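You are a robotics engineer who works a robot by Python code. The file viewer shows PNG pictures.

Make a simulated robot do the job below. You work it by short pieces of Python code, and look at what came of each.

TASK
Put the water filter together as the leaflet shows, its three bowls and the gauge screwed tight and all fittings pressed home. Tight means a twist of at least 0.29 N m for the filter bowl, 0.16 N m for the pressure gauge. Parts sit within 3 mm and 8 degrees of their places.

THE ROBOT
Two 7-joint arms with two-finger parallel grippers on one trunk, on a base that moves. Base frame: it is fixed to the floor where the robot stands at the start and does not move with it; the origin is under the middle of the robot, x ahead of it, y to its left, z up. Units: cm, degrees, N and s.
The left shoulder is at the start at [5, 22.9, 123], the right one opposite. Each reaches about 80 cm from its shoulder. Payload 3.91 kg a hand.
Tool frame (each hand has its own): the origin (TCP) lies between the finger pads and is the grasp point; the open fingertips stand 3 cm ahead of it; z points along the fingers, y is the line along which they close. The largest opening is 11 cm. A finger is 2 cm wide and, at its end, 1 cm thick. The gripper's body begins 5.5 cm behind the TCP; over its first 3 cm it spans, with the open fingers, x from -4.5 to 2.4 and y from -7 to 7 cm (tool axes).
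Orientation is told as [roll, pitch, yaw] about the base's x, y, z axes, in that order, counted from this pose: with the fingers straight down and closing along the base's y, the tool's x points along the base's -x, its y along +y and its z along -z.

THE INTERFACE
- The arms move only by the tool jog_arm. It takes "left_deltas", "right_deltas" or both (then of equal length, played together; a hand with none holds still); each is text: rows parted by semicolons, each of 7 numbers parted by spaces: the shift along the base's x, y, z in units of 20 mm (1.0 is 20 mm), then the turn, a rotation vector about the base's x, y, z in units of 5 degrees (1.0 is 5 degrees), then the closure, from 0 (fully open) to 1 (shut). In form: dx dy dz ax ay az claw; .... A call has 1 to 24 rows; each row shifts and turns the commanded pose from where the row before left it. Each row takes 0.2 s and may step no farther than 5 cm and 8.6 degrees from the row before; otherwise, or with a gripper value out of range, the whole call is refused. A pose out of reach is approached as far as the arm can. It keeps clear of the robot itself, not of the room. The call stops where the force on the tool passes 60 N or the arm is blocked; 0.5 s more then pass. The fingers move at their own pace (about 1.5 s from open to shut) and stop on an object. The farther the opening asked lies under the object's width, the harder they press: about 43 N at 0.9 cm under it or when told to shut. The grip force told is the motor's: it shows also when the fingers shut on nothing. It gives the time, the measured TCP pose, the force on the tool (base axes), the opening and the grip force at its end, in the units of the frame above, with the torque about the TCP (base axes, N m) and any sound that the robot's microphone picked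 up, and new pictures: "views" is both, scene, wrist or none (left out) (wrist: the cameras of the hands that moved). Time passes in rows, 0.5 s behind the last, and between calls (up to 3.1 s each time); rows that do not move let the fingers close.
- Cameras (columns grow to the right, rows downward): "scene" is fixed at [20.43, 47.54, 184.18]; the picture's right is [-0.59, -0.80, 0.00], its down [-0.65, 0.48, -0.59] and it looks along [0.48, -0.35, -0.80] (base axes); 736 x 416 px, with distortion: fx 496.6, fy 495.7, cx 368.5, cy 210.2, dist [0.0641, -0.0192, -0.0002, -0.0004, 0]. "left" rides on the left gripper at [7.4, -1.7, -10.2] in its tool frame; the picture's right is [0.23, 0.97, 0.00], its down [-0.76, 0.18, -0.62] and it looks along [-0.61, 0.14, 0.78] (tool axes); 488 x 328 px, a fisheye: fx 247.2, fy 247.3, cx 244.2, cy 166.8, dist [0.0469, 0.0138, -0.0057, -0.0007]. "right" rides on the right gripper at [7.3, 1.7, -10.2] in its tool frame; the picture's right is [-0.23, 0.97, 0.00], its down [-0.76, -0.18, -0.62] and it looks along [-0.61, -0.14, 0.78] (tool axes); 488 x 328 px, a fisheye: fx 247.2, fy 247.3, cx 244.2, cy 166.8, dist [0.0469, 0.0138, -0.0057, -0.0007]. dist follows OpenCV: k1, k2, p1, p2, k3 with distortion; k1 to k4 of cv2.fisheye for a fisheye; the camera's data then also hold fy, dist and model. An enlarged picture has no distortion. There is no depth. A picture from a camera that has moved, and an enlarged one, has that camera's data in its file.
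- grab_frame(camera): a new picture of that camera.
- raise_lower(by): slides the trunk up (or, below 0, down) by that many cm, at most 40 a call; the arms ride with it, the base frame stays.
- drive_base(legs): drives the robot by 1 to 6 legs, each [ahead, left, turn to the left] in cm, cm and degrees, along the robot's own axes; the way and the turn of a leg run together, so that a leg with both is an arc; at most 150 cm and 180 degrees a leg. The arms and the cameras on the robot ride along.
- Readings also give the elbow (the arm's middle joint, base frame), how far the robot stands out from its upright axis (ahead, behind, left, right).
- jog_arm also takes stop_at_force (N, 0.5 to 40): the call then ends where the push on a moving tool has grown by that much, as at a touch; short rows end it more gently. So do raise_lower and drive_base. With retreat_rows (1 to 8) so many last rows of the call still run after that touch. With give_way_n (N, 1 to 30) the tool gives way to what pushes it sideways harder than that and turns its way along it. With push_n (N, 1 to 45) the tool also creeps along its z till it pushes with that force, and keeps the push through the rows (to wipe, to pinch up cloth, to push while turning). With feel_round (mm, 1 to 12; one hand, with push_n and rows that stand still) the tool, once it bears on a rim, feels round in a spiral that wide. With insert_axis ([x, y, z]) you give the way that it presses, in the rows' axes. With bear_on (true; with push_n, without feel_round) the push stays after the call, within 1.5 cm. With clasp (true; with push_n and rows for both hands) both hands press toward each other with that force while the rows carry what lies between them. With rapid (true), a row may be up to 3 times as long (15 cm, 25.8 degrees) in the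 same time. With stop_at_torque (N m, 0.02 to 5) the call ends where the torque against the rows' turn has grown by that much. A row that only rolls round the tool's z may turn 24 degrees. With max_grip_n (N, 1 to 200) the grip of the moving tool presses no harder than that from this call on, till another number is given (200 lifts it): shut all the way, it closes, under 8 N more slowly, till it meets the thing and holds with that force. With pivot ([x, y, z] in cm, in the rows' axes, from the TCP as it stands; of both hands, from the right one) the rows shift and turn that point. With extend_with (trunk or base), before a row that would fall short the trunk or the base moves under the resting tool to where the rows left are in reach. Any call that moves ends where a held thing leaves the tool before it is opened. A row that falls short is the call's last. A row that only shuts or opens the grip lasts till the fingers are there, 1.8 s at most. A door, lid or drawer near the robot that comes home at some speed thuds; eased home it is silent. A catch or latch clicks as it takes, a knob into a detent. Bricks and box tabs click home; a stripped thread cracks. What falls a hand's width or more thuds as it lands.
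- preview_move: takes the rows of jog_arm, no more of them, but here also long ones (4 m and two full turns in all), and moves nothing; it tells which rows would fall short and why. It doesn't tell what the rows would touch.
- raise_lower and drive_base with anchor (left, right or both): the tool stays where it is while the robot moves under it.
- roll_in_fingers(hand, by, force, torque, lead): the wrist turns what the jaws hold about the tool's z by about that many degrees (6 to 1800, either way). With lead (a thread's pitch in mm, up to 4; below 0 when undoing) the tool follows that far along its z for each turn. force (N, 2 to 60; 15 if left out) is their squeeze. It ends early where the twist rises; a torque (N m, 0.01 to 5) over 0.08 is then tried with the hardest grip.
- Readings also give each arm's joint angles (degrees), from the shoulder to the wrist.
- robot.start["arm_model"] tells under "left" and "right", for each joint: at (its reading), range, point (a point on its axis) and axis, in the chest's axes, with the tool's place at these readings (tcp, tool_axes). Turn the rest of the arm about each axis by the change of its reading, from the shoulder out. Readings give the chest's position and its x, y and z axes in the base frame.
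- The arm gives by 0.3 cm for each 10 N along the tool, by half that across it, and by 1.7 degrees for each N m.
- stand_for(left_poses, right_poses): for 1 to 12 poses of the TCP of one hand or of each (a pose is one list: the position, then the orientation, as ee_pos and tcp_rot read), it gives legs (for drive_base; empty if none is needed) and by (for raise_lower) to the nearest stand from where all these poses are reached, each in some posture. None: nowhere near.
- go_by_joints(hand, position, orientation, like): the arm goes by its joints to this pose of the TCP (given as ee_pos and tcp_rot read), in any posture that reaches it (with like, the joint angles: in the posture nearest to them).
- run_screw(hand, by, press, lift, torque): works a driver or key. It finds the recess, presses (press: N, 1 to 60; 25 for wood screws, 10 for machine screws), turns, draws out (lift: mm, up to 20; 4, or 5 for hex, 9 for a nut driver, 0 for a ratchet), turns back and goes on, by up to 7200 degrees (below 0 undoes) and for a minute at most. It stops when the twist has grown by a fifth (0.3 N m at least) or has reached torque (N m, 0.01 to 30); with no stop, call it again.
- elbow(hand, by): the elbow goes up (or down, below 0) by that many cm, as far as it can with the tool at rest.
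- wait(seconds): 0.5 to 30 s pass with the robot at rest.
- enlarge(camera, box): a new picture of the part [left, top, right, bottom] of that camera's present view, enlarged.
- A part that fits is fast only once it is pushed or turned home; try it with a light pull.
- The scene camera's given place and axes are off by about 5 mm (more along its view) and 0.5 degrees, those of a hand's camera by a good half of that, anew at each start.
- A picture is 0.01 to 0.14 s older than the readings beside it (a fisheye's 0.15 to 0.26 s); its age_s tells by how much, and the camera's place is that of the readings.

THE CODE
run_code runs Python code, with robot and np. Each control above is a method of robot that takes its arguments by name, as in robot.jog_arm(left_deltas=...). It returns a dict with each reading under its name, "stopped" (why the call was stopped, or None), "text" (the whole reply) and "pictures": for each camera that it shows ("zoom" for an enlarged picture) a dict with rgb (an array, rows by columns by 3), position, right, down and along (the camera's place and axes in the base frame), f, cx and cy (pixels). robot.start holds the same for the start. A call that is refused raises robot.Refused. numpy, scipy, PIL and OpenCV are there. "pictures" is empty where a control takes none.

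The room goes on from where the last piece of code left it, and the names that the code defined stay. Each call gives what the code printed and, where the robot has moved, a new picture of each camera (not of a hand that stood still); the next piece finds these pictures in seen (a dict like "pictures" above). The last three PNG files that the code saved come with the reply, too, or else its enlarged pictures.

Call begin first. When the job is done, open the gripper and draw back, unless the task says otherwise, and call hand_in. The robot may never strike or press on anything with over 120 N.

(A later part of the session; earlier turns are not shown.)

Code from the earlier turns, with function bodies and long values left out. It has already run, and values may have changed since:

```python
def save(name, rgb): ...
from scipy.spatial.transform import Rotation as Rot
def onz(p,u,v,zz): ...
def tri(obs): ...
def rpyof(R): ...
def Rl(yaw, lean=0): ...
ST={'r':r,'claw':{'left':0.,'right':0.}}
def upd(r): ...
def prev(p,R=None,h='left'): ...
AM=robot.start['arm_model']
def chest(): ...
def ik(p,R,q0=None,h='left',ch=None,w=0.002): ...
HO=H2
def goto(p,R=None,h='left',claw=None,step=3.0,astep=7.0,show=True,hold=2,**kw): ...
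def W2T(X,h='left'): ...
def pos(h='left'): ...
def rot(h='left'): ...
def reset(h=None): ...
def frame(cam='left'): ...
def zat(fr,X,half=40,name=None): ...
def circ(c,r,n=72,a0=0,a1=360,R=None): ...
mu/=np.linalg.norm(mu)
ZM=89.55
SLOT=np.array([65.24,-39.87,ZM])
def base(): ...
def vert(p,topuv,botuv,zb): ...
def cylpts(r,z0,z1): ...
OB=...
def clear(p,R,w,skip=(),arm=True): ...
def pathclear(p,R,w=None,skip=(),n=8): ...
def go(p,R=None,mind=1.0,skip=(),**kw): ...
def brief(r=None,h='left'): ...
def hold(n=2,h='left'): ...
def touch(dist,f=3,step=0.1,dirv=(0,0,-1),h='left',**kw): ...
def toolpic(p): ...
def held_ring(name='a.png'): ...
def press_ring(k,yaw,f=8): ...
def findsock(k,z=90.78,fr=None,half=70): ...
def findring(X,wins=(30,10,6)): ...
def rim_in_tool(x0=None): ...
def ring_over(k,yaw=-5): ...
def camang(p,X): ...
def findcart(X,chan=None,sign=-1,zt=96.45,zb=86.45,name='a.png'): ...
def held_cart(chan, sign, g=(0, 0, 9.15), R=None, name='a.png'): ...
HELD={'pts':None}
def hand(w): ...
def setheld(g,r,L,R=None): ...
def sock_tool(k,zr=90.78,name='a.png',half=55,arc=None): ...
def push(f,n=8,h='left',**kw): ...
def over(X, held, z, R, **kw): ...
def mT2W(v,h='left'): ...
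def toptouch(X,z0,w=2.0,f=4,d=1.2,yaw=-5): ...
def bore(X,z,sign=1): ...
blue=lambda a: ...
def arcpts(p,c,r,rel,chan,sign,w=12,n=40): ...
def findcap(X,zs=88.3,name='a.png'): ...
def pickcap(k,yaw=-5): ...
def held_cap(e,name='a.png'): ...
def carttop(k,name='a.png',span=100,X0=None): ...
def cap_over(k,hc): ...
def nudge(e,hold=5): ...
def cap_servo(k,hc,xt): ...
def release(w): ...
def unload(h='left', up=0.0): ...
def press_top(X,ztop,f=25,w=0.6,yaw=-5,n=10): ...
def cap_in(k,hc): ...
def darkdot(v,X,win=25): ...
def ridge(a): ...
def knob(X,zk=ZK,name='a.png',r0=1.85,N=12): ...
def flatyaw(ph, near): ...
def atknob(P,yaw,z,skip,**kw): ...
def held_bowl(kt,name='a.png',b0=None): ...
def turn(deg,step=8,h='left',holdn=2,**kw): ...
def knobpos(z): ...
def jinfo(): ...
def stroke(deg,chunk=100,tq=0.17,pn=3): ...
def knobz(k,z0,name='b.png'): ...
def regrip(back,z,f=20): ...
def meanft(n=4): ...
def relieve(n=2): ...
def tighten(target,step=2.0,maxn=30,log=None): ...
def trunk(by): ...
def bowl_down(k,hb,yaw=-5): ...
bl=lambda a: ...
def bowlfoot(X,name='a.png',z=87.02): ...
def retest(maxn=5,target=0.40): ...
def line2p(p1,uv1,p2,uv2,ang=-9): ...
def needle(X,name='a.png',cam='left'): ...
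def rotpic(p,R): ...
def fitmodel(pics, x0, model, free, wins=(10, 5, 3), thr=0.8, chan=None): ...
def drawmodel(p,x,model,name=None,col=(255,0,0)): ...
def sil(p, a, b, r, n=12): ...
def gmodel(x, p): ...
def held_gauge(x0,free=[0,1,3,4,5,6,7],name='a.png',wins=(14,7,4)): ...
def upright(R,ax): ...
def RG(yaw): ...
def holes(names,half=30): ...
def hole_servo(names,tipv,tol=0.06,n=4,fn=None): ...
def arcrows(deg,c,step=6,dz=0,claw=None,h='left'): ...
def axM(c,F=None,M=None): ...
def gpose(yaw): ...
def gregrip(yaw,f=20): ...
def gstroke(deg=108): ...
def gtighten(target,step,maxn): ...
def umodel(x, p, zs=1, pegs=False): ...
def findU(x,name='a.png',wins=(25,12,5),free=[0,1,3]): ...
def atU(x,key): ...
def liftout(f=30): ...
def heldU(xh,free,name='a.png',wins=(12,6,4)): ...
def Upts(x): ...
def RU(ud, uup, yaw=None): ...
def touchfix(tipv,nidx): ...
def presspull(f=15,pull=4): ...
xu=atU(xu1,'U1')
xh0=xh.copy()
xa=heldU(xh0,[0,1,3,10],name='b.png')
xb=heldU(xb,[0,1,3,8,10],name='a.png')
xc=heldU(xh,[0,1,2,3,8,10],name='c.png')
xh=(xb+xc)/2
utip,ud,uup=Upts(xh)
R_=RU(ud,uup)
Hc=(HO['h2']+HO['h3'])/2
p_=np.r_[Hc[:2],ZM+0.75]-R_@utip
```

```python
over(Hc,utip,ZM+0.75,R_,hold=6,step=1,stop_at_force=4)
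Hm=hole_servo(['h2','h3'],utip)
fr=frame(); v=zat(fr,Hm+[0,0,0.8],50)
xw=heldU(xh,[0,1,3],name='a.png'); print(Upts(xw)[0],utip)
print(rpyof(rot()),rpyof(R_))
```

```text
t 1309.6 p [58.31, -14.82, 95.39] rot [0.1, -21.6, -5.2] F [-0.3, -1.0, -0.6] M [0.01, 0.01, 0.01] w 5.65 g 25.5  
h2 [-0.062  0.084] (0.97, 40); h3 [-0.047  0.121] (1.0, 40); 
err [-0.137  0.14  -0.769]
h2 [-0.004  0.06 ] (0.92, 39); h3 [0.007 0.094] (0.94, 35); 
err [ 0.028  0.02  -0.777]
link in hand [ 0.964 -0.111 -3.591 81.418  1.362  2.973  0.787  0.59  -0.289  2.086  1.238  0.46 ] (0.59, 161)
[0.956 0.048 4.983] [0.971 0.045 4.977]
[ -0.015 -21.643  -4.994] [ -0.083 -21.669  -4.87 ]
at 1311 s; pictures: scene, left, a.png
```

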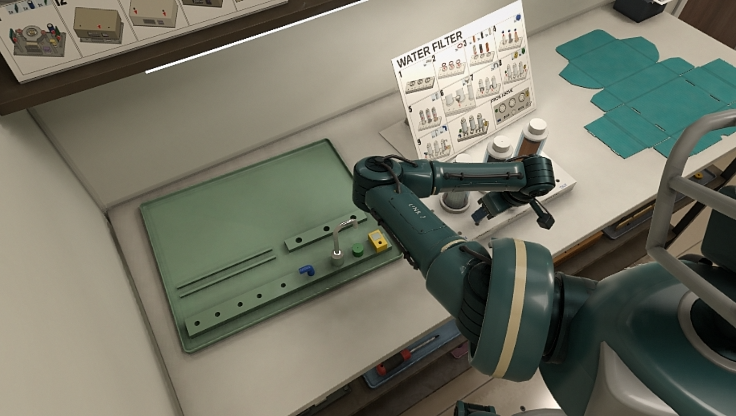

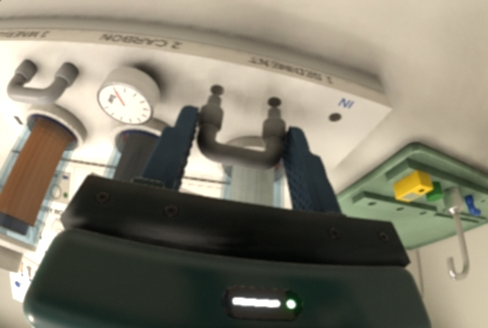

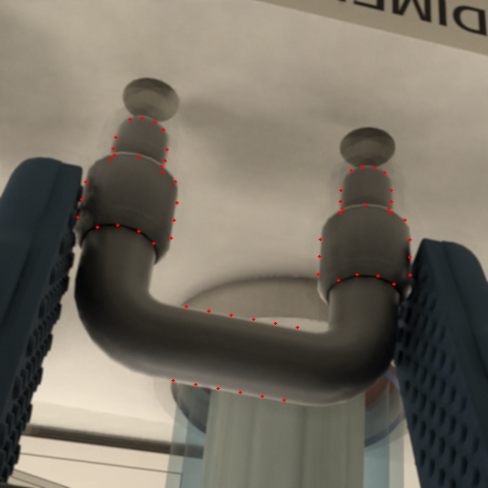

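```python
r=touch(2.4,f=5,step=0.1,max_grip_n=43); print(mT2W(utip)-[0,0,ZM])
```

```text
t 1316.5 p [58.04, -14.72, 93.16] rot [-0.1, -21.7, -4.7] F [0.0, 0.5, 1.4] M [0.0, -0.03, -0.01] w 5.61 g 40.4 STOP: stopped in row 24 (left hand): the force on the tool changed by as much as was asked; the commanded pose now lies on the row's line, as far along as t ['heard: snap']
[ 58.978 -14.761  -1.374]
at 1316 s; pictures: scene, left
```

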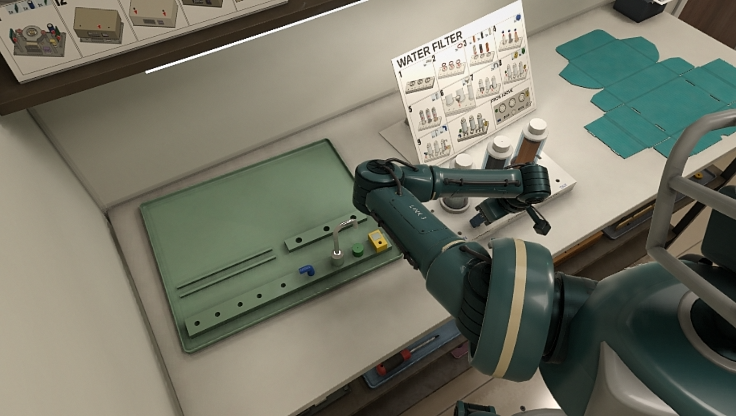

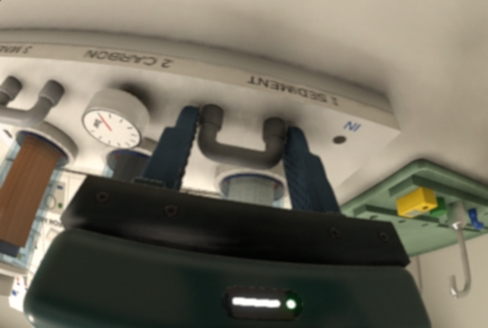

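```python
ok=presspull()
if ok:
    unload(); release(6.9)
    goto(pos()-5*rot()[:,2],None,step=1,hold=4,stop_at_force=5)
    OB['Ub']=(59.0,-14.78,2.8,OB['Ua'][3])
    save(zat(frame(),Hc+[0,0,1.5],40),'a.png') if True else None
```

```text
t 1318.2 p [58.02, -14.73, 93.16] rot [-0.3, -22.2, -4.7] F [1.3, 2.9, 14.1] M [0.02, -0.14, -0.01] w 5.61 g 40.3  
  (off the aim by [ 0.02   0.    -0.624] )
t 1321.2 p [58.05, -14.73, 93.17] rot [-0.2, -21.5, -4.7] F [-0.1, 0.7, -1.5] M [-0.07, 0.02, -0.01] w 5.61 g 40.5 STOP: stopped in row 4 (left hand): the force on the tool changed by as much as was asked; the commanded pose now lies on the row's line, as far along as th 
z 93.16 93.16 93.17 held
t 1322.0 p [58.0, -14.68, 93.19] rot [-0.2, -21.5, -4.7] F [-0.4, 0.1, 0.1] M [-0.02, 0.0, 0.02] w 6.9 g 0.3  
t 1325.1 p [56.29, -14.58, 97.82] rot [-0.2, -21.5, -4.7] F [-0.7, -0.6, -0.6] M [0.0, 0.01, -0.02] w 6.9 g 0.1  
Traceback (most recent call last):
  File "code150", line 6, in <module>
    save(zat(frame(),Hc+[0,0,1.5],40),'a.png') if True else None
    ~~~~^^^^^^^^^^^^^^^^^^^^^^^^^^^^^^^^^^^^^^
  File "code1", line 5, in save
    Image.fromarray(np.asarray(rgb).astype(np.uint8)).save(name)
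                    ~~~~~~~~~~~~~~~~~~~~~~^^^^^^^^^^
ValueError: invalid literal for int() with base 10: np.str_('a.png')
at 1325 s; pictures: scene, left, 2062_zoom.png
```

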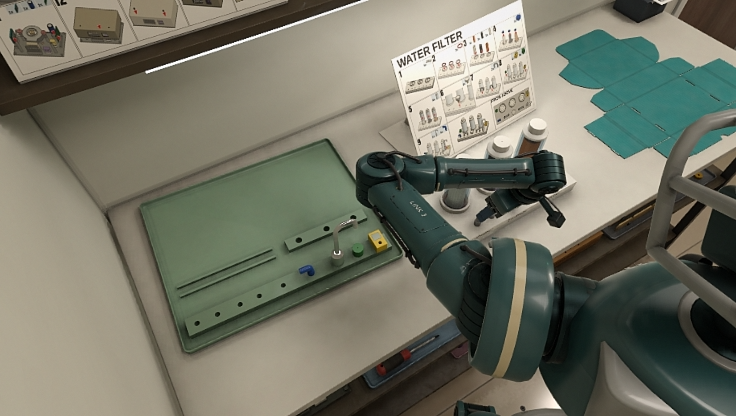

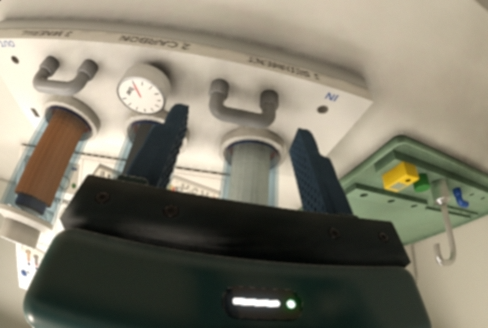

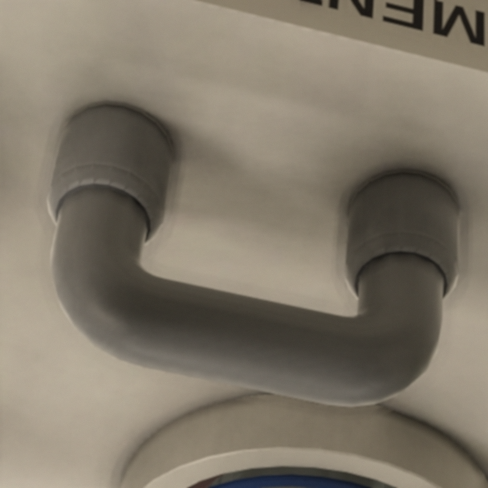

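```python
print(OB)
go(np.array([55,-15,102.]),Rl(-5,22),skip=('Ub',))
go(np.array([60,-5,104.]),Rl(-7,22))
go(np.array([70,10,107.5]),Rl(-9,22),hold=5)
r=robot.enlarge(camera='scene',box=[385,0,545,180])
```

```text
{'tap': (70.7, 18.3, 1.5, 99.5), 'tap2': (70.1, 15.5, 1.5, 99.5), 'tap3': (69.8, 13.5, 1, 99.5), 's0': (np.float64(66.98), np.float64(-12.94), 3.6, 91.4), 's1': (np.float64(66.07), np.float64(-23.35), 3.6, 91.4), 's2': (np.float64(65.16), np.float64(-33.76), 3.6, 91.4), 'c2': (np.float64(65.16), np.float64(-33.76), 3.0, 104.4), 'c1': (np.float64(66.07), np.float64(-23.35), 3.0, 104.5), 'c0': (np.float64(66.98), np.float64(-12.94), 3.0, 104.5), 'elbow': (72.1, 25.8, 1.8, 90.6), 'green': (70.0, 13.4, 1.4, 90.2), 'yellow': (69.3, 8.5, 2.6, 90.5), 'gaugeM': (58.3, -22.63, 1.95, 92.4), 'Ua': (57.6, -30.5, 2.9, 93.2), 'Ub': (59.0, -14.78, 2.8, 93.2)}
t 1326.0 p [55.18, -15.27, 101.96] rot [-0.1, -22.3, -4.8] F [-0.1, -1.1, 0.1] M [-0.02, 0.01, 0.02] w 6.9 g 0.1  
t 1327.4 p [60.15, -4.91, 103.72] rot [0.4, -22.0, -7.4] F [0.6, 0.3, 0.1] M [0.04, 0.01, -0.01] w 6.9 g 0.1  
t 1329.8 p [69.99, 10.02, 107.44] rot [0.1, -21.9, -9.1] F [-0.5, 0.1, 0.3] M [0.06, 0.01, -0.01] w 6.9 g 0.1
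at 1330 s; pictures: scene, left, 2070_zoom.png
```

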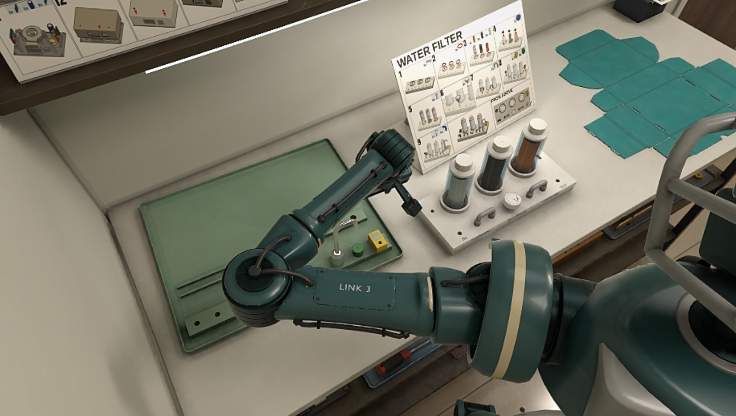

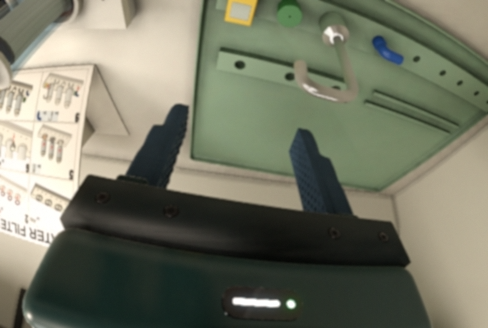

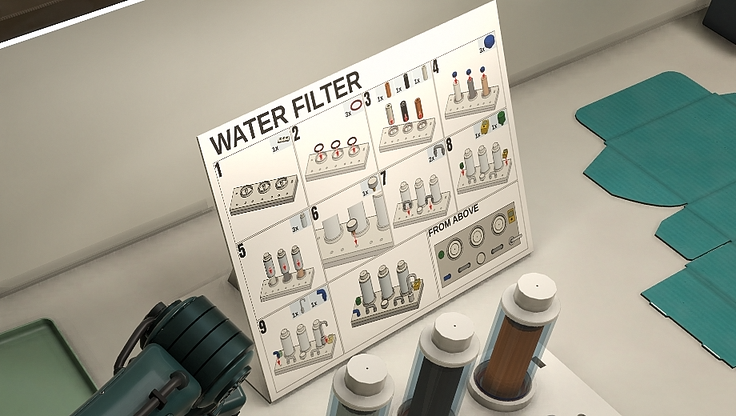

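```python
r=robot.enlarge(camera='scene',box=[465,80,545,130]); save('a.png',r['pictures']['zoom']['rgb'])
r=robot.enlarge(camera='scene',box=[415,105,505,165]); save('b.png',r['pictures']['zoom']['rgb'])
fs=frame('scene'); v=zat(fs,np.array([70.2,14,92]),32); save('c.png',v['rgb'])
```

```text
at 1330 s; pictures: a.png, b.png, c.png
```

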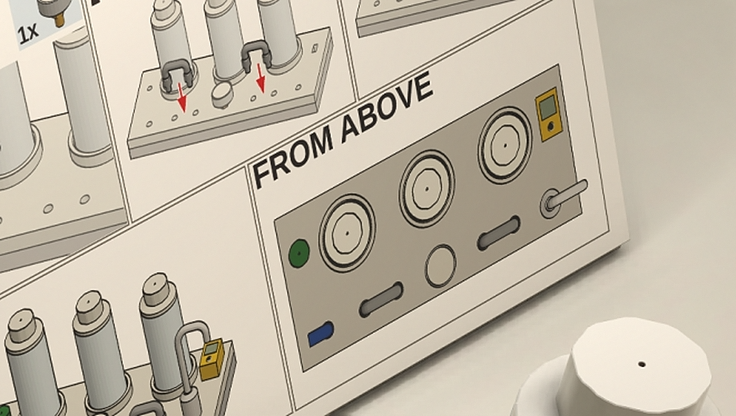

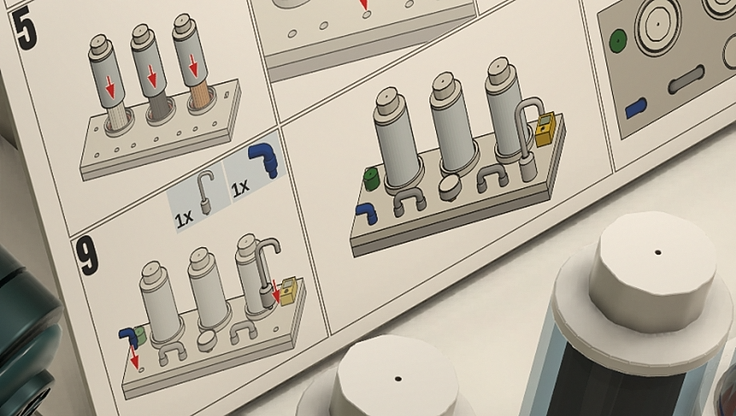

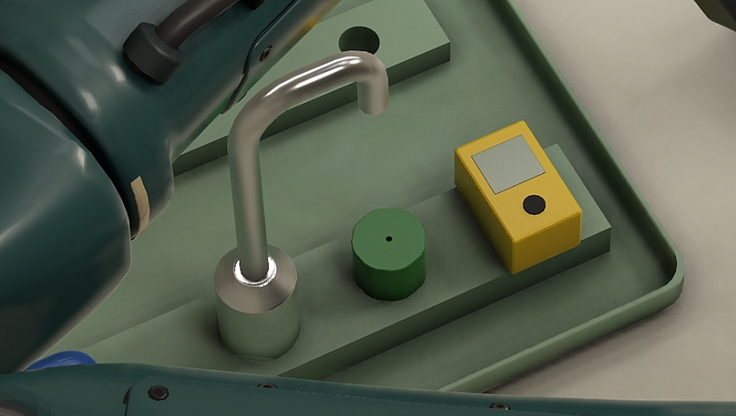

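```python
print(jinfo())
```

```text
[77.6, 104.3, -74.2, 131.4, 74.2, -82.9, 69.3] ["left joints allow a turn about the tool's z of: [240.0, -100.0]"]
None
at 1330 s; pictures: none, as the robot has not moved
```

```python
print(AM['left']['range']); cp,cR=chest(); print(cp,cR,base())
def vchest(x,y,hd,dz=0):
    b=base(); Rz=Rot.from_euler('z',hd-b[2],degrees=True).as_matrix()
    return np.array([x,y,0])+Rz@(cp-np.array([b[0],b[1],0]))+[0,0,dz],Rz@cR
def bestik(p,R,ch,n=6):
    rg=np.array(AM['left']['range']); out=[]
    q0=np.array(ST['r']['left_joint angles'])
    q,e,pts=ik(p,R,q0=q0,ch=ch)
    m=np.minimum(q-rg[:,0],rg[:,1]-q)
    return round(e,1),int(m.min()),int(m.argmin())+1,q.round(0),pts[3].round(0)
def gp(X,R,d=2.2): return np.array(X,float)-d*R[:,2]
tests={'gpick-9':((70,13.4,89.3),Rl(-9,44)),'gpick36':((70,13.4,89.3),Rl(36,44)),'gpick81':((70,13.4,89.3),Rl(81,44)),
'gput-95':((68.1,-6.86,90.8),Rl(-95,44)),'gput-60':((68.1,-6.86,90.8),Rl(-60,44)),
'mpick':((69.3,8.5,89.5),Rl(81,25)),'mput':((65.24,-39.87,91),Rl(85,25)),
'mpickN':((69.3,8.5,89.5),Rl(-99,-38)),'mputN':((65.24,-39.87,91),Rl(-95,-38))}
for st in [(13.68,4.87,-49.7,0),(13.68,-15,-49.7,0),(10,-15,-49.7,0),(15,-25,-49.7,0),(15,-25,-25,0)]:
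    print(st); ch=vchest(*st)
    for k,(X,R) in tests.items(): print('  ',k,*bestik(gp(X,R),R,ch))
```

```text
[[-66.0, 170.0], [-23.0, 147.0], [-147.0, 147.0], [2.0, 144.0], [-164.0, 164.0], [-115.0, 115.0], [-172.0, 172.0]]
[ 13.95   4.92 122.68] [[ 0.647  0.763  0.   ]
 [-0.763  0.647  0.   ]
 [ 0.     0.     1.   ]] [ 13.68   4.87 -49.7 ]
(13.68, 4.87, -49.7, 0)
   gpick-9 0.0 10 4 [  59.  100. -110.  134.    1.  -61.  116.] [ 56.  39. 124.]
   gpick36 0.0 16 6 [ 54.  81. -92. 125.  33. -98. 142.] [ 61.  31. 119.]
   gpick81 0.0 4 6 [  59.   70.  -86.  102.   63. -111.  166.] [ 63.  26. 116.]
   gput-95 0.0 36 4 [ 52.  85. -81. 107. 112. -25. -47.] [ 61.  33. 120.]
   gput-60 0.0 20 4 [ 56.  84. -90. 123.  23. -34.  65.] [ 61.  33. 120.]
   mpick 0.0 6 7 [ 62.  74. -84. 107.  70. -97. 166.] [ 63.  28. 118.]
   mput 8.1 5 4 [ 80. -12. -86.   8.  71. -87. 154.] [ 47. -12. 117.]
   mpickN 0.0 9 6 [  71.   66.  -96.  101.   70. -106.  -10.] [ 64.  23. 118.]
   mputN 11.2 5 4 [ 80. -14. -95.   8.  74. -92. -26.] [ 47. -12. 117.]
(13.68, -15, -49.7, 0)
   gpick-9 0.0 3 2 [  88.  144. -129.  120.   19.  -21.   65.] [ 34.  27. 122.]
   gpick36 0.0 17 4 [  79.  119. -126.  127.   16.  -69.  126.] [ 47.  25. 124.]
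   gpick81 0.0 17 7 [  60.  100. -102.  111.   55.  -89.  154.] [ 56.  19. 124.]
   gput-95 0.0 37 2 [ 27. 110. -82. 105.   2.  34.  55.] [ 55.  18. 130.]
   gput-60 0.0 20 4 [  63.  117. -112.  123.   39.   -1.   34.] [ 49.  23. 128.]
   mpick 0.0 24 7 [  67.  106. -100.  115.   66.  -78.  147.] [ 54.  21. 125.]
   mput 0.0 3 7 [  69.   21.  -74.   58.   65. -111.  169.] [ 60. -19. 113.]
   mpickN 0.0 26 6 [ 54.  98. -91. 114.  60. -89. -23.] [ 57.  18. 124.]
   mputN 0.0 3 6 [  77.   10.  -94.   38.   76. -112.  -17.] [ 56. -25. 115.]
(10, -15, -49.7, 0)
   gpick-9 0.0 5 2 [  96.  142. -127.  115.   35.  -24.   48.] [ 32.  27. 119.]
   gpick36 0.0 23 4 [  75.  115. -120.  121.   21.  -66.  125.] [ 46.  23. 125.]
   gpick81 0.0 23 7 [ 60.  97. -99. 103.  57. -88. 149.] [ 53.  17. 123.]
   gput-95 0.0 41 2 [ 28. 106. -79.  97.  -4.  39.  62.] [ 52.  18. 129.]
   gput-60 0.0 27 4 [  50.  112. -100.  117.   39.    4.   39.] [ 48.  21. 129.]
   mpick 0.0 29 7 [ 66. 103. -97. 107.  68. -78. 142.] [ 51.  19. 124.]
   mput 0.0 8 6 [  74.   20.  -81.   48.   69. -106.  162.] [ 56. -20. 115.]
   mpickN 0.0 26 6 [ 56.  95. -91. 106.  61. -88. -29.] [ 54.  17. 123.]
   mputN 0.0 5 6 [  76.    2.  -91.   17.   68. -109.  -31.] [ 50. -27. 115.]
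(15, -25, -49.7, 0)
   gpick-9 0.1 3 2 [  77.  144. -129.  106.  -75.   -2.  162.] [ 35.  17. 127.]
   gpick36 0.0 3 2 [  94.  144. -128.  120.   15.  -55.   98.] [ 35.  17. 120.]
   gpick81 0.0 27 7 [  70.  114. -116.  109.   48.  -79.  144.] [ 51.  13. 126.]
   gput-95 0.0 32 2 [  35.  115. -100.   98.    7.   47.   42.] [ 54.  10. 132.]
   gput-60 0.0 21 2 [  53.  125. -115.  116.   30.   19.   38.] [ 47.  13. 132.]
   mpick 0.0 25 2 [  77.  121. -112.  112.   62.  -72.  132.] [ 48.  15. 125.]
   mput 2.8 3 7 [  61.   41.  -70.   84.   68. -112.  169.] [ 65. -19. 111.]
   mpickN 0.0 30 4 [ 44. 111. -94. 114.  58. -72. -29.] [ 54.  10. 129.]
   mputN 0.0 3 6 [  77.   33.  -97.   77.   82. -112.   -0.] [ 65. -24. 116.]
(15, -25, -25, 0)
   gpick-9 0.0 23 3 [  86.  112. -124.  109.   32.  -17.   57.] [ 33.  25. 122.]
   gpick36 0.0 27 4 [ 59.  95. -99. 116.  22. -63. 116.] [ 42.  22. 123.]
   gpick81 0.0 20 6 [ 59.  78. -88.  99.  46. -95. 137.] [ 49.  18. 118.]
   gput-95 0.0 26 5 [ 50.  85. -78.  91. 137. -52. -93.] [ 46.  20. 120.]
   gput-60 0.0 32 4 [  73.   95. -108.  112.  112.  -18.  -44.] [ 42.  22. 122.]
   mpick 0.0 29 6 [ 63.  82. -85. 102.  61. -85. 133.] [ 48.  19. 120.]
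   mput 0.0 6 6 [  73.    1.  -83.   52.   64. -108.  161.] [ 56. -20. 114.]
   mpickN 0.0 21 6 [ 71.  75. -99. 103.  53. -94. -39.] [ 50.  17. 119.]
   mputN 0.0 4 6 [  75.  -13.  -96.   29.   68. -110.  -27.] [ 52. -26. 115.]
at 1330 s; pictures: none, as the robot has not moved
```

```python
print(ST['r']['text'])
tests={'gpick':((70,13.4,89.3),Rl(0,44)),'gput':((68.1,-6.86,90.8),Rl(-70,44)),
'mpick':((69.3,8.5,89.5),Rl(81,22)),'mput':((65.24,-39.87,91),Rl(85,22)),
'tpick':((70.7,18.3,98),Rl(-99,0)),'tput':((57,-37.5,99.5),Rl(-95,0)),
'epick':((71.7,25,89.5),Rl(-99,20)),'eput':((59.6,-7.7,91),Rl(-95,20))}
for st in [(13,-25,-25,0),(10,-25,-25,0),(10,-25,-35,0),(10,-32,-35,0),(8,-25,-49.7,0),(8,-32,-49.7,0),(10,-32,-25,0),(10,-25,-35,-5),(10,-25,-35,5)]:
    ch=vchest(*st); print(st,[(k,)+bestik(gp(X,R),R,ch)[:3] for k,(X,R) in tests.items()])
```

```text
t: 1329.8
left_ee_pos: [69.99, 10.02, 107.44]
left_tcp_rot: [0.1, -21.9, -9.1]
left_ft_force: [-0.5, 0.1, 0.3]
left_mean force: [0.09, 0.23, -0.03]
left_moment: [0.06, 0.01, -0.01]
left_width: 6.9
left_gripper_force: 0.1
left_joint angles: [77.6, 104.3, -74.2, 131.4, 74.2, -82.9, 69.3]
left_elbow: [54.39, 40.0, 124.36]
right_ee_pos: [13.04, -34.82, 111.83]
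right_tcp_rot: [0.0, -0.1, -49.8]
right_ft_force: [-0.1, 0.2, -0.3]
right_mean force: [-0.05, 0.15, -0.03]
right_moment: [0.03, 0.02, -0.01]
right_width: 11.01
right_gripper_force: 0.0
right_joint angles: [98.8, 74.1, -79.5, 136.9, -74.3, 100.9, -115.3]
right_elbow: [-15.99, -40.61, 124.61]
left joints allow a turn about the tool's z of: [240.0, -100.0]
trunk travel left (down, up): [-45.1, 5.2]
robot x, y, heading: [13.68, 4.87, -49.7]
stands out: [36.8, 29.5, 59.6, 58.3]
chest position: [13.95, 4.92, 122.68]
chest axes: [[0.6467, -0.7627, 0.0], [0.7627, 0.6467, 0.0], [0.0, 0.0, 1.0]]
stops so far: 1
(13, -25, -25, 0) [('gpick', np.float64(0.0), 27, 3), ('gput', np.float64(0.0), 31, 5), ('mpick', np.float64(0.0), 31, 6), ('mput', np.float64(0.0), 10, 6), ('tpick', np.float64(0.0), 32, 6), ('tput', np.float64(0.0), 21, 6), ('epick', np.float64(0.0), 16, 4), ('eput', np.float64(0.0), 27, 4)]
(10, -25, -25, 0) [('gpick', np.float64(0.0), 36, 3), ('gput', np.float64(0.0), 31, 5), ('mpick', np.float64(0.0), 31, 6), ('mput', np.float64(0.0), 13, 6), ('tpick', np.float64(0.0), 30, 6), ('tput', np.float64(0.0), 21, 6), ('epick', np.float64(1.5), 5, 4), ('eput', np.float64(0.0), 33, 4)]
(10, -25, -35, 0) [('gpick', np.float64(0.0), 20, 3), ('gput', np.float64(0.0), 44, 4), ('mpick', np.float64(0.0), 38, 6), ('mput', np.float64(0.0), 9, 6), ('tpick', np.float64(0.0), 34, 6), ('tput', np.float64(0.0), 21, 6), ('epick', np.float64(1.1), 5, 4), ('eput', np.float64(0.0), 28, 4)]
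(10, -32, -35, 0) [('gpick', np.float64(0.0), 24, 3), ('gput', np.float64(0.0), 42, 2), ('mpick', np.float64(0.0), 45, 6), ('mput', np.float64(0.0), 8, 7), ('tpick', np.float64(0.0), 33, 6), ('tput', np.float64(0.0), 22, 6), ('epick', np.float64(4.6), 5, 4), ('eput', np.float64(0.0), 33, 4)]
(8, -25, -49.7, 0) [('gpick', np.float64(0.0), 7, 2), ('gput', np.float64(0.0), 32, 2), ('mpick', np.float64(0.0), 35, 2), ('mput', np.float64(0.0), 4, 7), ('tpick', np.float64(0.0), 26, 2), ('tput', np.float64(0.0), 23, 6), ('epick', np.float64(2.8), 5, 4), ('eput', np.float64(0.0), 18, 2)]
(8, -32, -49.7, 0) [('gpick', np.float64(0.0), 16, 2), ('gput', np.float64(0.0), 32, 2), ('mpick', np.float64(0.0), 30, 2), ('mput', np.float64(0.0), 3, 7), ('tpick', np.float64(0.0), 28, 6), ('tput', np.float64(0.0), 20, 4), ('epick', np.float64(6.5), 5, 4), ('eput', np.float64(0.0), 10, 2)]
(10, -32, -25, 0) [('gpick', np.float64(0.0), 32, 3), ('gput', np.float64(0.0), 55, 2), ('mpick', np.float64(0.0), 37, 6), ('mput', np.float64(0.0), 9, 6), ('tpick', np.float64(0.0), 30, 6), ('tput', np.float64(0.0), 21, 6), ('epick', np.float64(4.7), 5, 4), ('eput', np.float64(0.0), 37, 4)]
(10, -25, -35, -5) [('gpick', np.float64(0.0), 23, 2), ('gput', np.float64(0.0), 18, 3), ('mpick', np.float64(0.0), 30, 6), ('mput', np.float64(0.0), 4, 6), ('tpick', np.float64(0.0), 24, 6), ('tput', np.float64(0.0), 16, 6), ('epick', np.float64(0.5), 5, 4), ('eput', np.float64(0.0), 25, 4)]
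(10, -25, -35, 5) [('gpick', np.float64(0.0), 5, 3), ('gput', np.float64(0.0), 50, 4), ('mpick', np.float64(0.0), 42, 7), ('mput', np.float64(0.0), 13, 7), ('tpick', np.float64(0.0), 43, 6), ('tput', np.float64(0.0), 27, 6), ('epick', np.float64(2.0), 5, 4), ('eput', np.float64(0.0), 32, 4)]
at 1330 s; pictures: none, as the robot has not moved
```

```python
go(np.array([68,8,111.]),Rl(-9,22))
r=upd(robot.drive_base(legs=[[0,0,24.7]],anchor='left')); brief(r); print(r['robot x, y, heading'],r['left_joint angles'],r['right_ee_pos'])
b=base(); c,s=np.cos(np.radians(b[2])),np.sin(np.radians(b[2])); d=np.array([12,-22])-b[:2]
r=upd(robot.drive_base(legs=[[float(c*d[0]+s*d[1]),float(-s*d[0]+c*d[1]),0]],anchor='left')); brief(r); r=upd(robot.wait(seconds=0.8)); reset(); print(r['text'])
```

```text
t 1330.9 p [67.91, 8.02, 111.33] rot [0.1, -21.9, -9.1] F [0.2, -0.3, 0.3] M [0.0, -0.02, -0.01] w 6.9 g 0.1  
t 1334.8 p [67.97, 7.61, 111.18] rot [0.2, -22.0, -8.9] F [0.3, -0.9, 0.8] M [0.0, 0.02, -0.02] w 6.9 g 0.0  
[14.05, 4.71, -25.2] [81.7, 55.1, -68.8, 114.6, 70.0, -98.6, 70.7] [29.35, -31.58, 112.05]
t 1340.6 p [68.54, 7.86, 111.28] rot [0.2, -22.0, -9.0] F [0.2, -0.6, -0.1] M [0.04, -0.03, -0.01] w 6.9 g 0.0  
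t: 1341.4
left_ee_pos: [68.58, 7.87, 111.23]
left_tcp_rot: [0.2, -22.0, -9.0]
left_ft_force: [0.1, -1.2, 0.7]
left_mean force: [0.01, -0.36, -0.08]
left_moment: [0.0, 0.01, 0.03]
left_width: 6.9
left_gripper_force: 0.0
left_joint angles: [72.8, 99.6, -64.3, 112.5, 84.7, -78.0, 30.8]
left_elbow: [37.34, 26.22, 124.87]
right_ee_pos: [27.79, -58.23, 111.87]
right_tcp_rot: [0.1, -0.1, -25.4]
right_ft_force: [-0.2, -0.2, -0.7]
right_mean force: [0.04, -0.23, -0.14]
right_moment: [0.02, 0.03, -0.03]
right_width: 11.01
right_gripper_force: 0.1
right_joint angles: [97.6, 74.2, -79.0, 137.2, -75.0, 100.7, -115.3]
right_elbow: [3.64, -75.25, 125.0]
trunk travel left (down, up): [-45.1, 5.2]
robot x, y, heading: [12.8, -22.07, -25.2]
stands out: [41.3, 29.5, 59.4, 58.4]
chest position: [12.37, -21.64, 123.07]
chest axes: [[0.9038, -0.4279, 0.0], [0.4279, 0.9038, 0.0], [0.0, 0.0, 1.0]]
stops so far: 1
at 1341 s; pictures: scene, right, left
```

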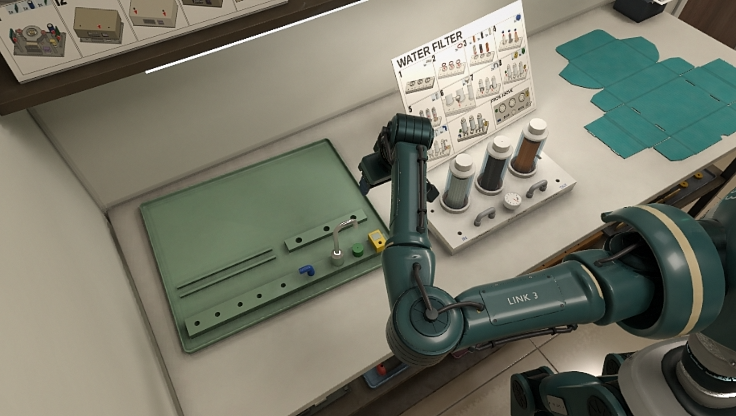

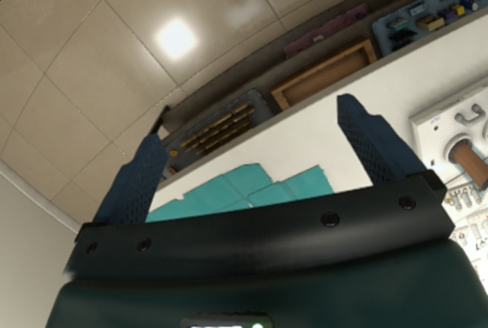

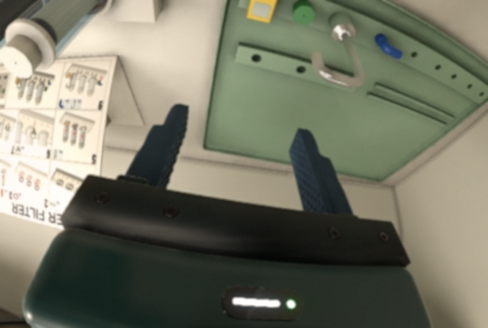

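```python
go(np.array([61,10,105.]),Rl(-9,22))
go(np.array([62,12,97.]),Rl(-9,22),hold=6)
f1=frame(); V1={}
V1['m']=zat(f1,np.array([69.3,8.5,89.5]),45); V1['g']=zat(f1,np.array([70,13.4,89.3]),35); V1['t']=zat(f1,np.array([70.4,16.3,93.5]),100)
save('a.png',V1['m']['rgb']); save('b.png',V1['g']['rgb']); save('c.png',V1['t']['rgb']); jinfo()
```

```text
t 1342.7 p [61.02, 9.76, 105.13] rot [0.2, -22.0, -9.0] F [-0.7, 0.0, -0.3] M [-0.03, 0.01, 0.03] w 6.9 g 0.1  
t 1344.5 p [61.93, 12.12, 96.83] rot [0.2, -22.0, -9.0] F [0.3, 0.7, 0.6] M [0.02, 0.03, 0.03] w 6.9 g 0.1  
[65.3, 111.2, -90.2, 120.7, 71.7, -46.4, 34.8] ["left joints allow a turn about the tool's z of: [210.0, -140.0]"]
at 1345 s; pictures: scene, left, a.png, b.png, c.png
```

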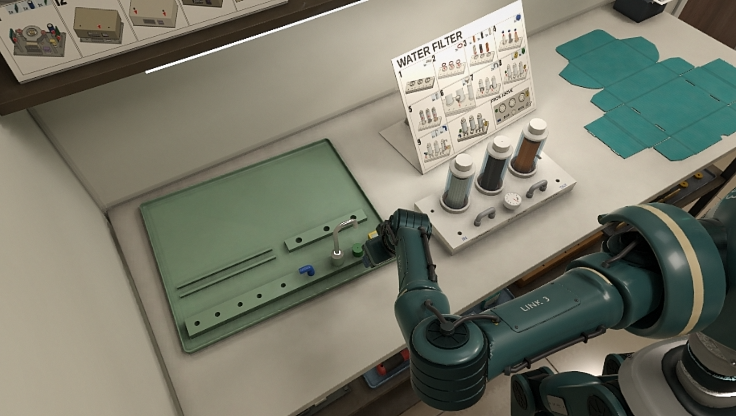

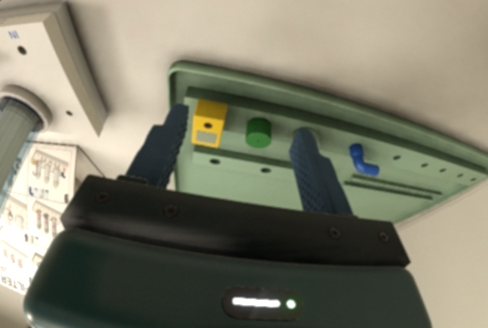

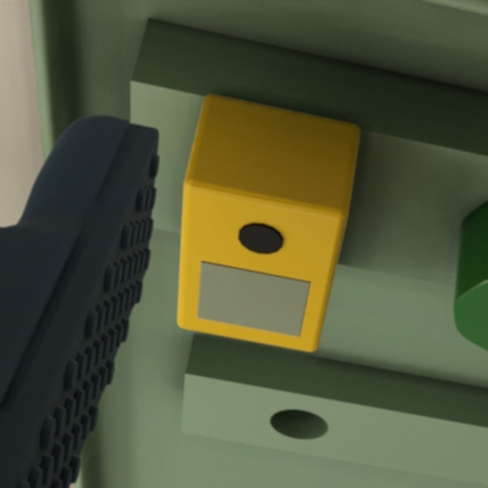

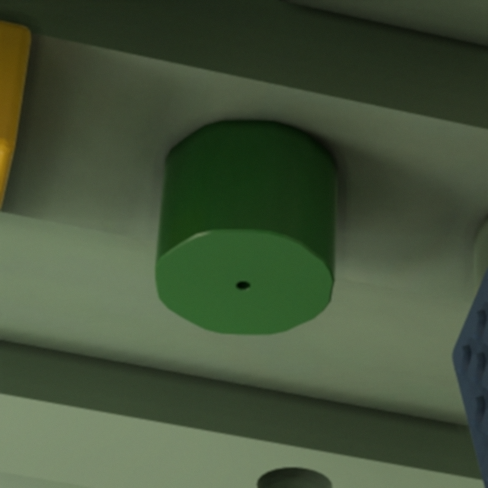

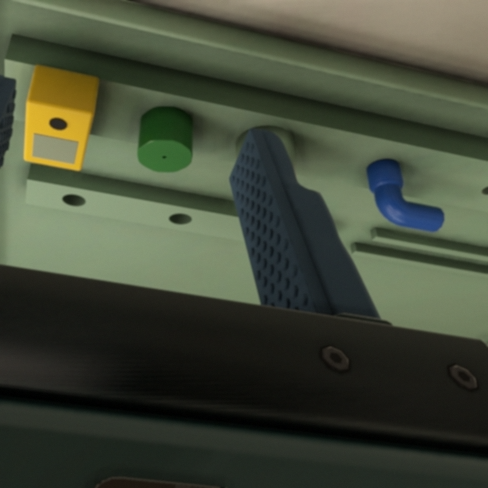

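```python
go(np.array([65,9,103.]),Rl(15,22))
go(np.array([68.5,8,103.]),Rl(50,22))
go(np.array([69,7.5,100.]),Rl(81,22))
go(np.array([69,6.5,96.5]),Rl(81,22),hold=6); jinfo()
f2=frame(); V2={}
V2['m']=zat(f2,np.array([69.3,8.5,89.5]),55); V2['g']=zat(f2,np.array([70,13.4,89.3]),35)
save('a.png',V2['m']['rgb']); save('b.png',V2['g']['rgb'])
```

```text
t 1345.8 p [65.17, 8.94, 103.02] rot [-0.2, -22.0, 15.0] F [-0.2, -0.3, 0.2] M [-0.03, -0.02, 0.04] w 6.9 g 0.0  
t 1347.5 p [68.45, 8.21, 102.99] rot [-0.1, -22.1, 50.1] F [-0.1, -0.9, 0.1] M [0.01, 0.01, 0.0] w 6.9 g 0.0  
t 1349.0 p [69.04, 7.6, 99.97] rot [-0.2, -22.1, 81.3] F [0.5, -0.1, -0.6] M [-0.02, 0.0, -0.02] w 6.9 g 0.0  
t 1350.7 p [68.99, 6.62, 96.49] rot [-0.2, -22.0, 81.2] F [-0.6, 0.2, 0.2] M [0.0, 0.02, 0.0] w 6.9 g 0.0  
[62.8, 76.8, -74.9, 100.1, 65.0, -94.0, 130.6] ["left joints allow a turn about the tool's z of: [300.0, -40.0]"]
at 1351 s; pictures: scene, left, a.png, b.png
```

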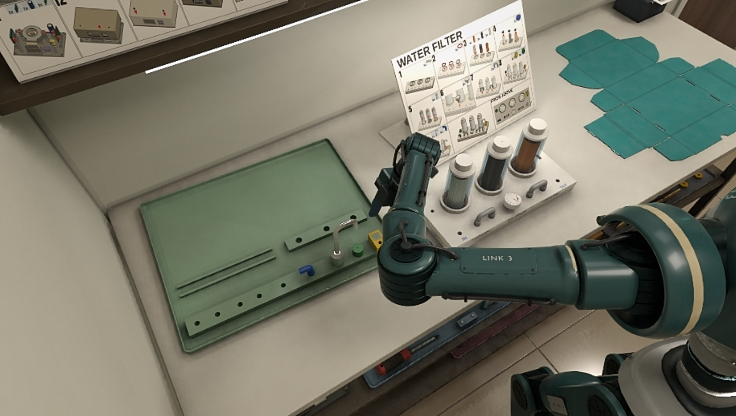

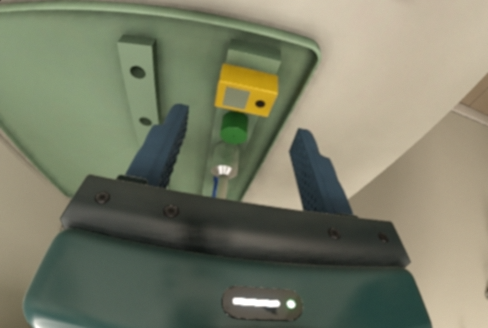

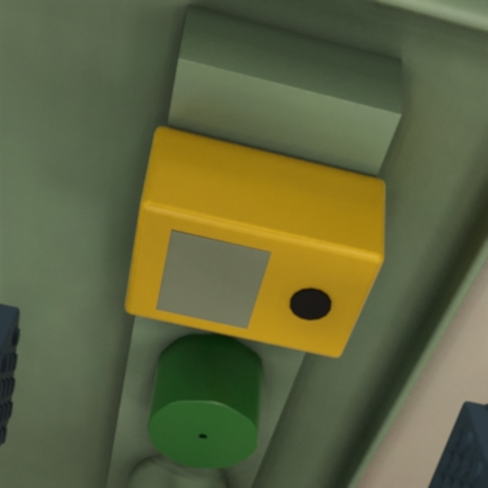

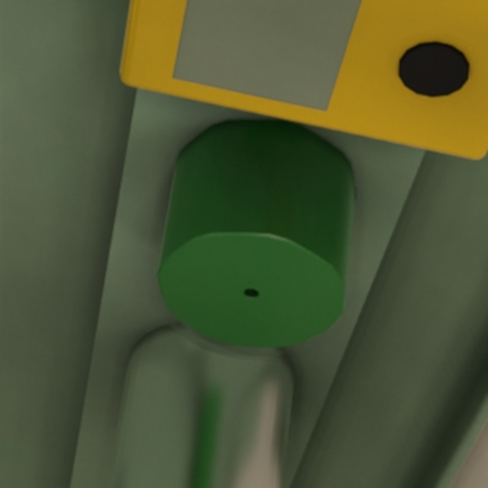

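```python
gd=tri([(V1['g'],*darkdot(V1['g'],onz(V1['g'],243,285,90.1),12)),(V2['g'],*darkdot(V2['g'],onz(V2['g'],251,293,90.1),12))]); print('green dot',gd)
c1=[(201,261),(310,281),(301,336),(198,318),(261,238)]; c2=[(270,252),(248,328),(157,309),(172,230),(310,304)]
MP=[tri([(V1['m'],*a),(V2['m'],*b)]) for a,b in zip(c1,c2)]
for m in MP: print(m)
def mR(x): return Rot.from_euler('z',x[3],degrees=True).as_matrix()@Rot.from_euler('xy',x[4:6],degrees=True).as_matrix()
def mmodel(x,p):
    # x: centre of the underside, yaw, tilt x, tilt y, L, W, H, display x0,x1,half w, button x, r
    R=mR(x); c=x[:3]; Lh,Wh,H=x[6]/2,x[7]/2,x[8]; cam=R.T@(p['position']-c); out=[]; e=0.035
    def seg(a,b,n=12,t=0.1):
        a,b=np.array(a,float),np.array(b,float); return c+np.linspace(a+(b-a)*t,b-(b-a)*t,n)@R.T
    vis={('x',1):cam[0]>Lh,('x',-1):cam[0]<-Lh,('y',1):cam[1]>Wh,('y',-1):cam[1]<-Wh}
    for s in(1,-1):
        if not VIS[id(p)][('x',s)]: out.append(seg([s*(Lh-e),-Wh,H-e],[s*(Lh-e),Wh,H-e]))
        else: out.append(seg([s*(Lh-e),-Wh,e],[s*(Lh-e),Wh,e]))
        if not VIS[id(p)][('y',s)]: out.append(seg([-Lh,s*(Wh-e),H-e],[Lh,s*(Wh-e),H-e]))
        else: out.append(seg([-Lh,s*(Wh-e),e],[Lh,s*(Wh-e),e]))
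        for t in(1,-1):
            if VIS[id(p)][('x',s)]!=VIS[id(p)][('y',t)]: out.append(seg([s*(Lh-e),t*(Wh-e),0],[s*(Lh-e),t*(Wh-e),H]))
    D=[[x[9],-x[11],H],[x[9],x[11],H],[x[10],x[11],H],[x[10],-x[11],H]]
    out+=[seg(D[i],D[(i+1)%4],10) for i in range(4)]
    out.append(circ(c+R@[x[12],0,H+0.02],x[13],20,R=R))
    return out
VIS={}
def setvis(x,p):
    cam=mR(x).T@(p['position']-x[:3]); VIS[id(p)]={('x',1):cam[0]>x[6]/2,('x',-1):cam[0]<-x[6]/2,('y',1):cam[1]>x[7]/2,('y',-1):cam[1]<-x[7]/2}
xm=np.array([69.25,8.5,88.08,-9,0,0,4.2,2.6,2.3,-0.15,1.6,0.9,-1.15,0.4])
for v in (V1['m'],V2['m']): setvis(xm,v)
xm,q=fitmodel([V1['m'],V2['m']],xm,mmodel,[0,1,8],wins=(20,12)); print(xm,q)
xm,q=fitmodel([V1['m'],V2['m']],xm,mmodel,[0,1,2,3,6,7,8,9,10,11,12,13],wins=(14,8,4,3)); print(xm,q)
drawmodel(V1['m'],xm,mmodel,'a.png'); drawmodel(V2['m'],xm,mmodel,'b.png');
```

```text
green dot (array([69.959, 13.446, 89.898]), [0.008455316533090153, 0.008455316533081205])
(array([68.831,  7.588, 90.126]), [0.005811394957042793, 0.005811394957045153])
(array([69.111,  9.548, 90.127]), [0.006913953853772808, 0.006913953853755671])
(array([70.891,  9.295, 90.118]), [0.0012886437399650633, 0.0012886437399988158])
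(array([70.584,  7.32 , 90.135]), [0.009450115539088318, 0.009450115539104003])
(array([67.99 ,  8.736, 90.144]), [0.002741846415860314, 0.0027418464158703976])
[69.078  8.442 88.08  -9.     0.     0.     4.2    2.6    2.127 -0.15   1.6    0.9   -1.15   0.4  ] (0.33, 241)
[69.183  8.539 87.966 -9.071  0.     0.     4.434  2.831  2.147 -0.218  1.598  1.007 -1.202  0.402] (0.95, 276)
at 1351 s; pictures: a.png, b.png
```

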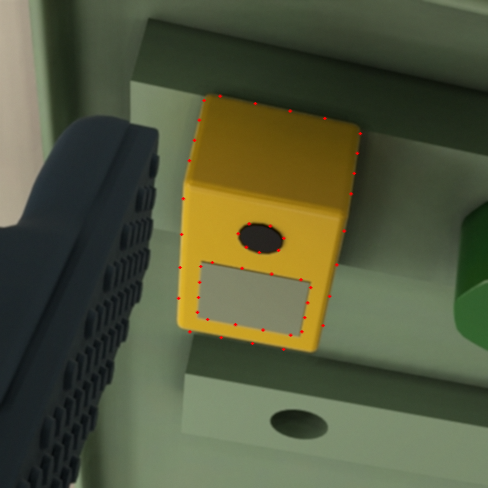

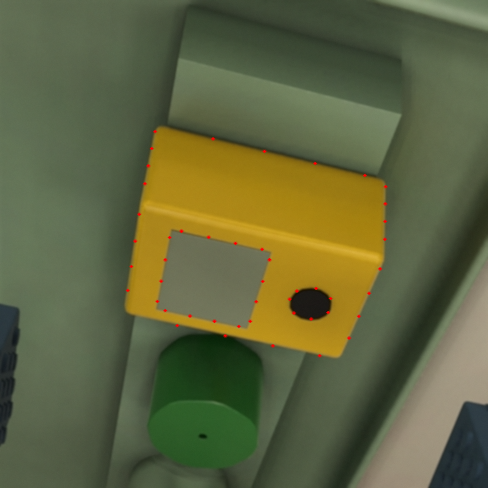

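```python
OB['green']=(69.96,13.45,1.3,89.95); OB['yellow']=(69.18,8.54,2.6,90.15)
Rm=Rl(xm[3]+90,22); dy=mR(xm)[:,1]
Tm=np.r_[xm[:2],88.7]+0.3*dy-3*Rm[:,2]
Rm2=Rl(85,22); Tm2=np.r_[SLOT[:2],ZM+0.75]+0.3*(-mu)-3*Rm2[:,2]
print(Tm,clear(Tm,Rm,6.0,skip=('yellow',)),Tm2,clear(Tm2,Rm2,5.8),clear(Tm2+[0,0,3],Rm2,5.8))
go(Tm-3*Rm[:,2],Rm,claw=1-6.0/11,skip=('yellow',),hold=6,step=1.5)
def findM(x,free=[0,1,3],name='a.png',wins=(20,10,5,3)):
    v=zat(frame(),x[:3]+[0,0,1.2],60); setvis(x,v); x2,q=fitmodel([v],x,mmodel,[0,1],wins=wins[:2]); x2,q=fitmodel([v],x2,mmodel,free,wins=wins[2:]); print('meter',x2[:6],q); drawmodel(v,x2,mmodel,name); return x2
xm2=findM(xm)
```

```text
[69.053  7.725 91.482] [('motor-tap3', 2.7), ('cam-c0', 3.2), ('fing-green', 3.5)] [ 65.168 -40.691  93.082] [('fing-s2', 1.8), ('motor-c2', 1.8), ('fing-c2', 2.4)] [('motor-c2', 1.8), ('fing-c2', 2.4), ('fing-s2', 2.9)]
t 1352.4 p [68.84, 6.65, 94.36] rot [-0.2, -22.0, 81.2] F [-0.1, 0.6, -0.1] M [-0.01, 0.0, 0.01] w 6.0 g 0.0  
meter [69.243  8.431 87.966 -9.225  0.     0.   ] (0.9, 135)
at 1352 s; pictures: scene, left, a.png
```

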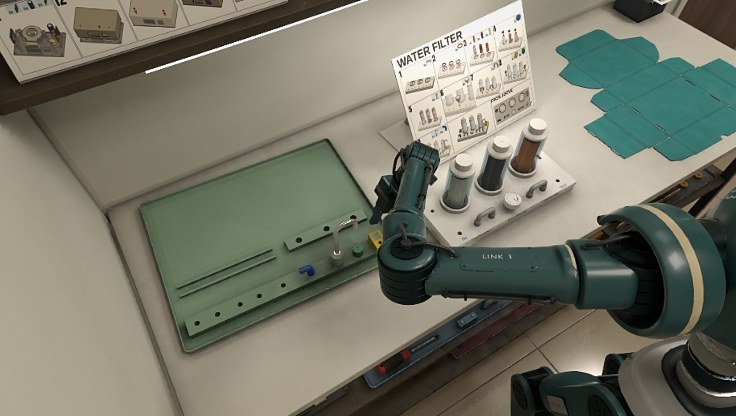

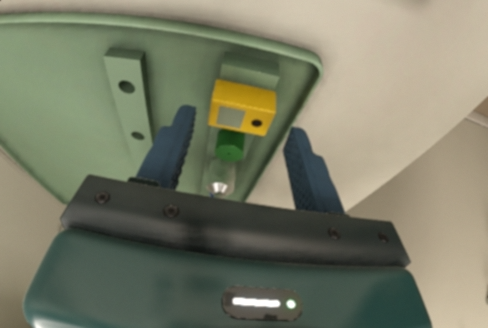

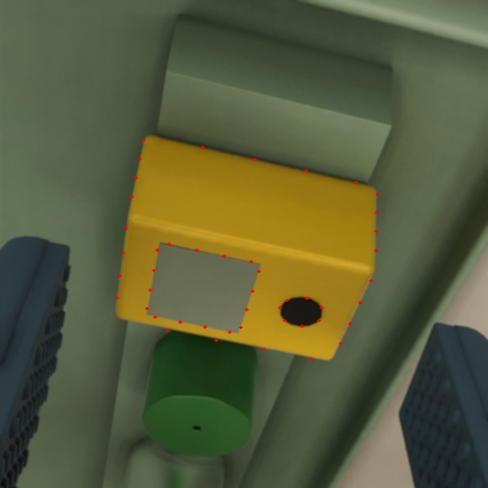

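```python
goto(Tm+[0,0,0.4],Rm,step=0.6,hold=2,stop_at_force=4)
goto(Tm,Rm,step=0.3,hold=6,stop_at_force=4)
for i in range(3):
    xm2=findM(xm2); c=W2T(xm2[:3]); print('in tool',c)
    if abs(c[1])<0.07: break
    nudge(rot()[:,1]*c[1]*0.8)
```

```text
t 1354.0 p [69.03, 7.79, 91.92] rot [-0.1, -22.1, 80.7] F [0.5, 0.0, 0.9] M [-0.04, 0.02, 0.0] w 6.0 g 0.1  
t 1355.8 p [69.05, 7.58, 91.46] rot [-0.1, -22.1, 80.7] F [-0.1, -0.6, 0.2] M [0.05, 0.01, 0.0] w 6.0 g 0.0  
meter [69.205  8.571 87.966 -8.845  0.     0.   ] (0.84, 135)
in tool [ 0.478 -0.023  3.584]
at 1356 s; pictures: scene, left, a.png
```

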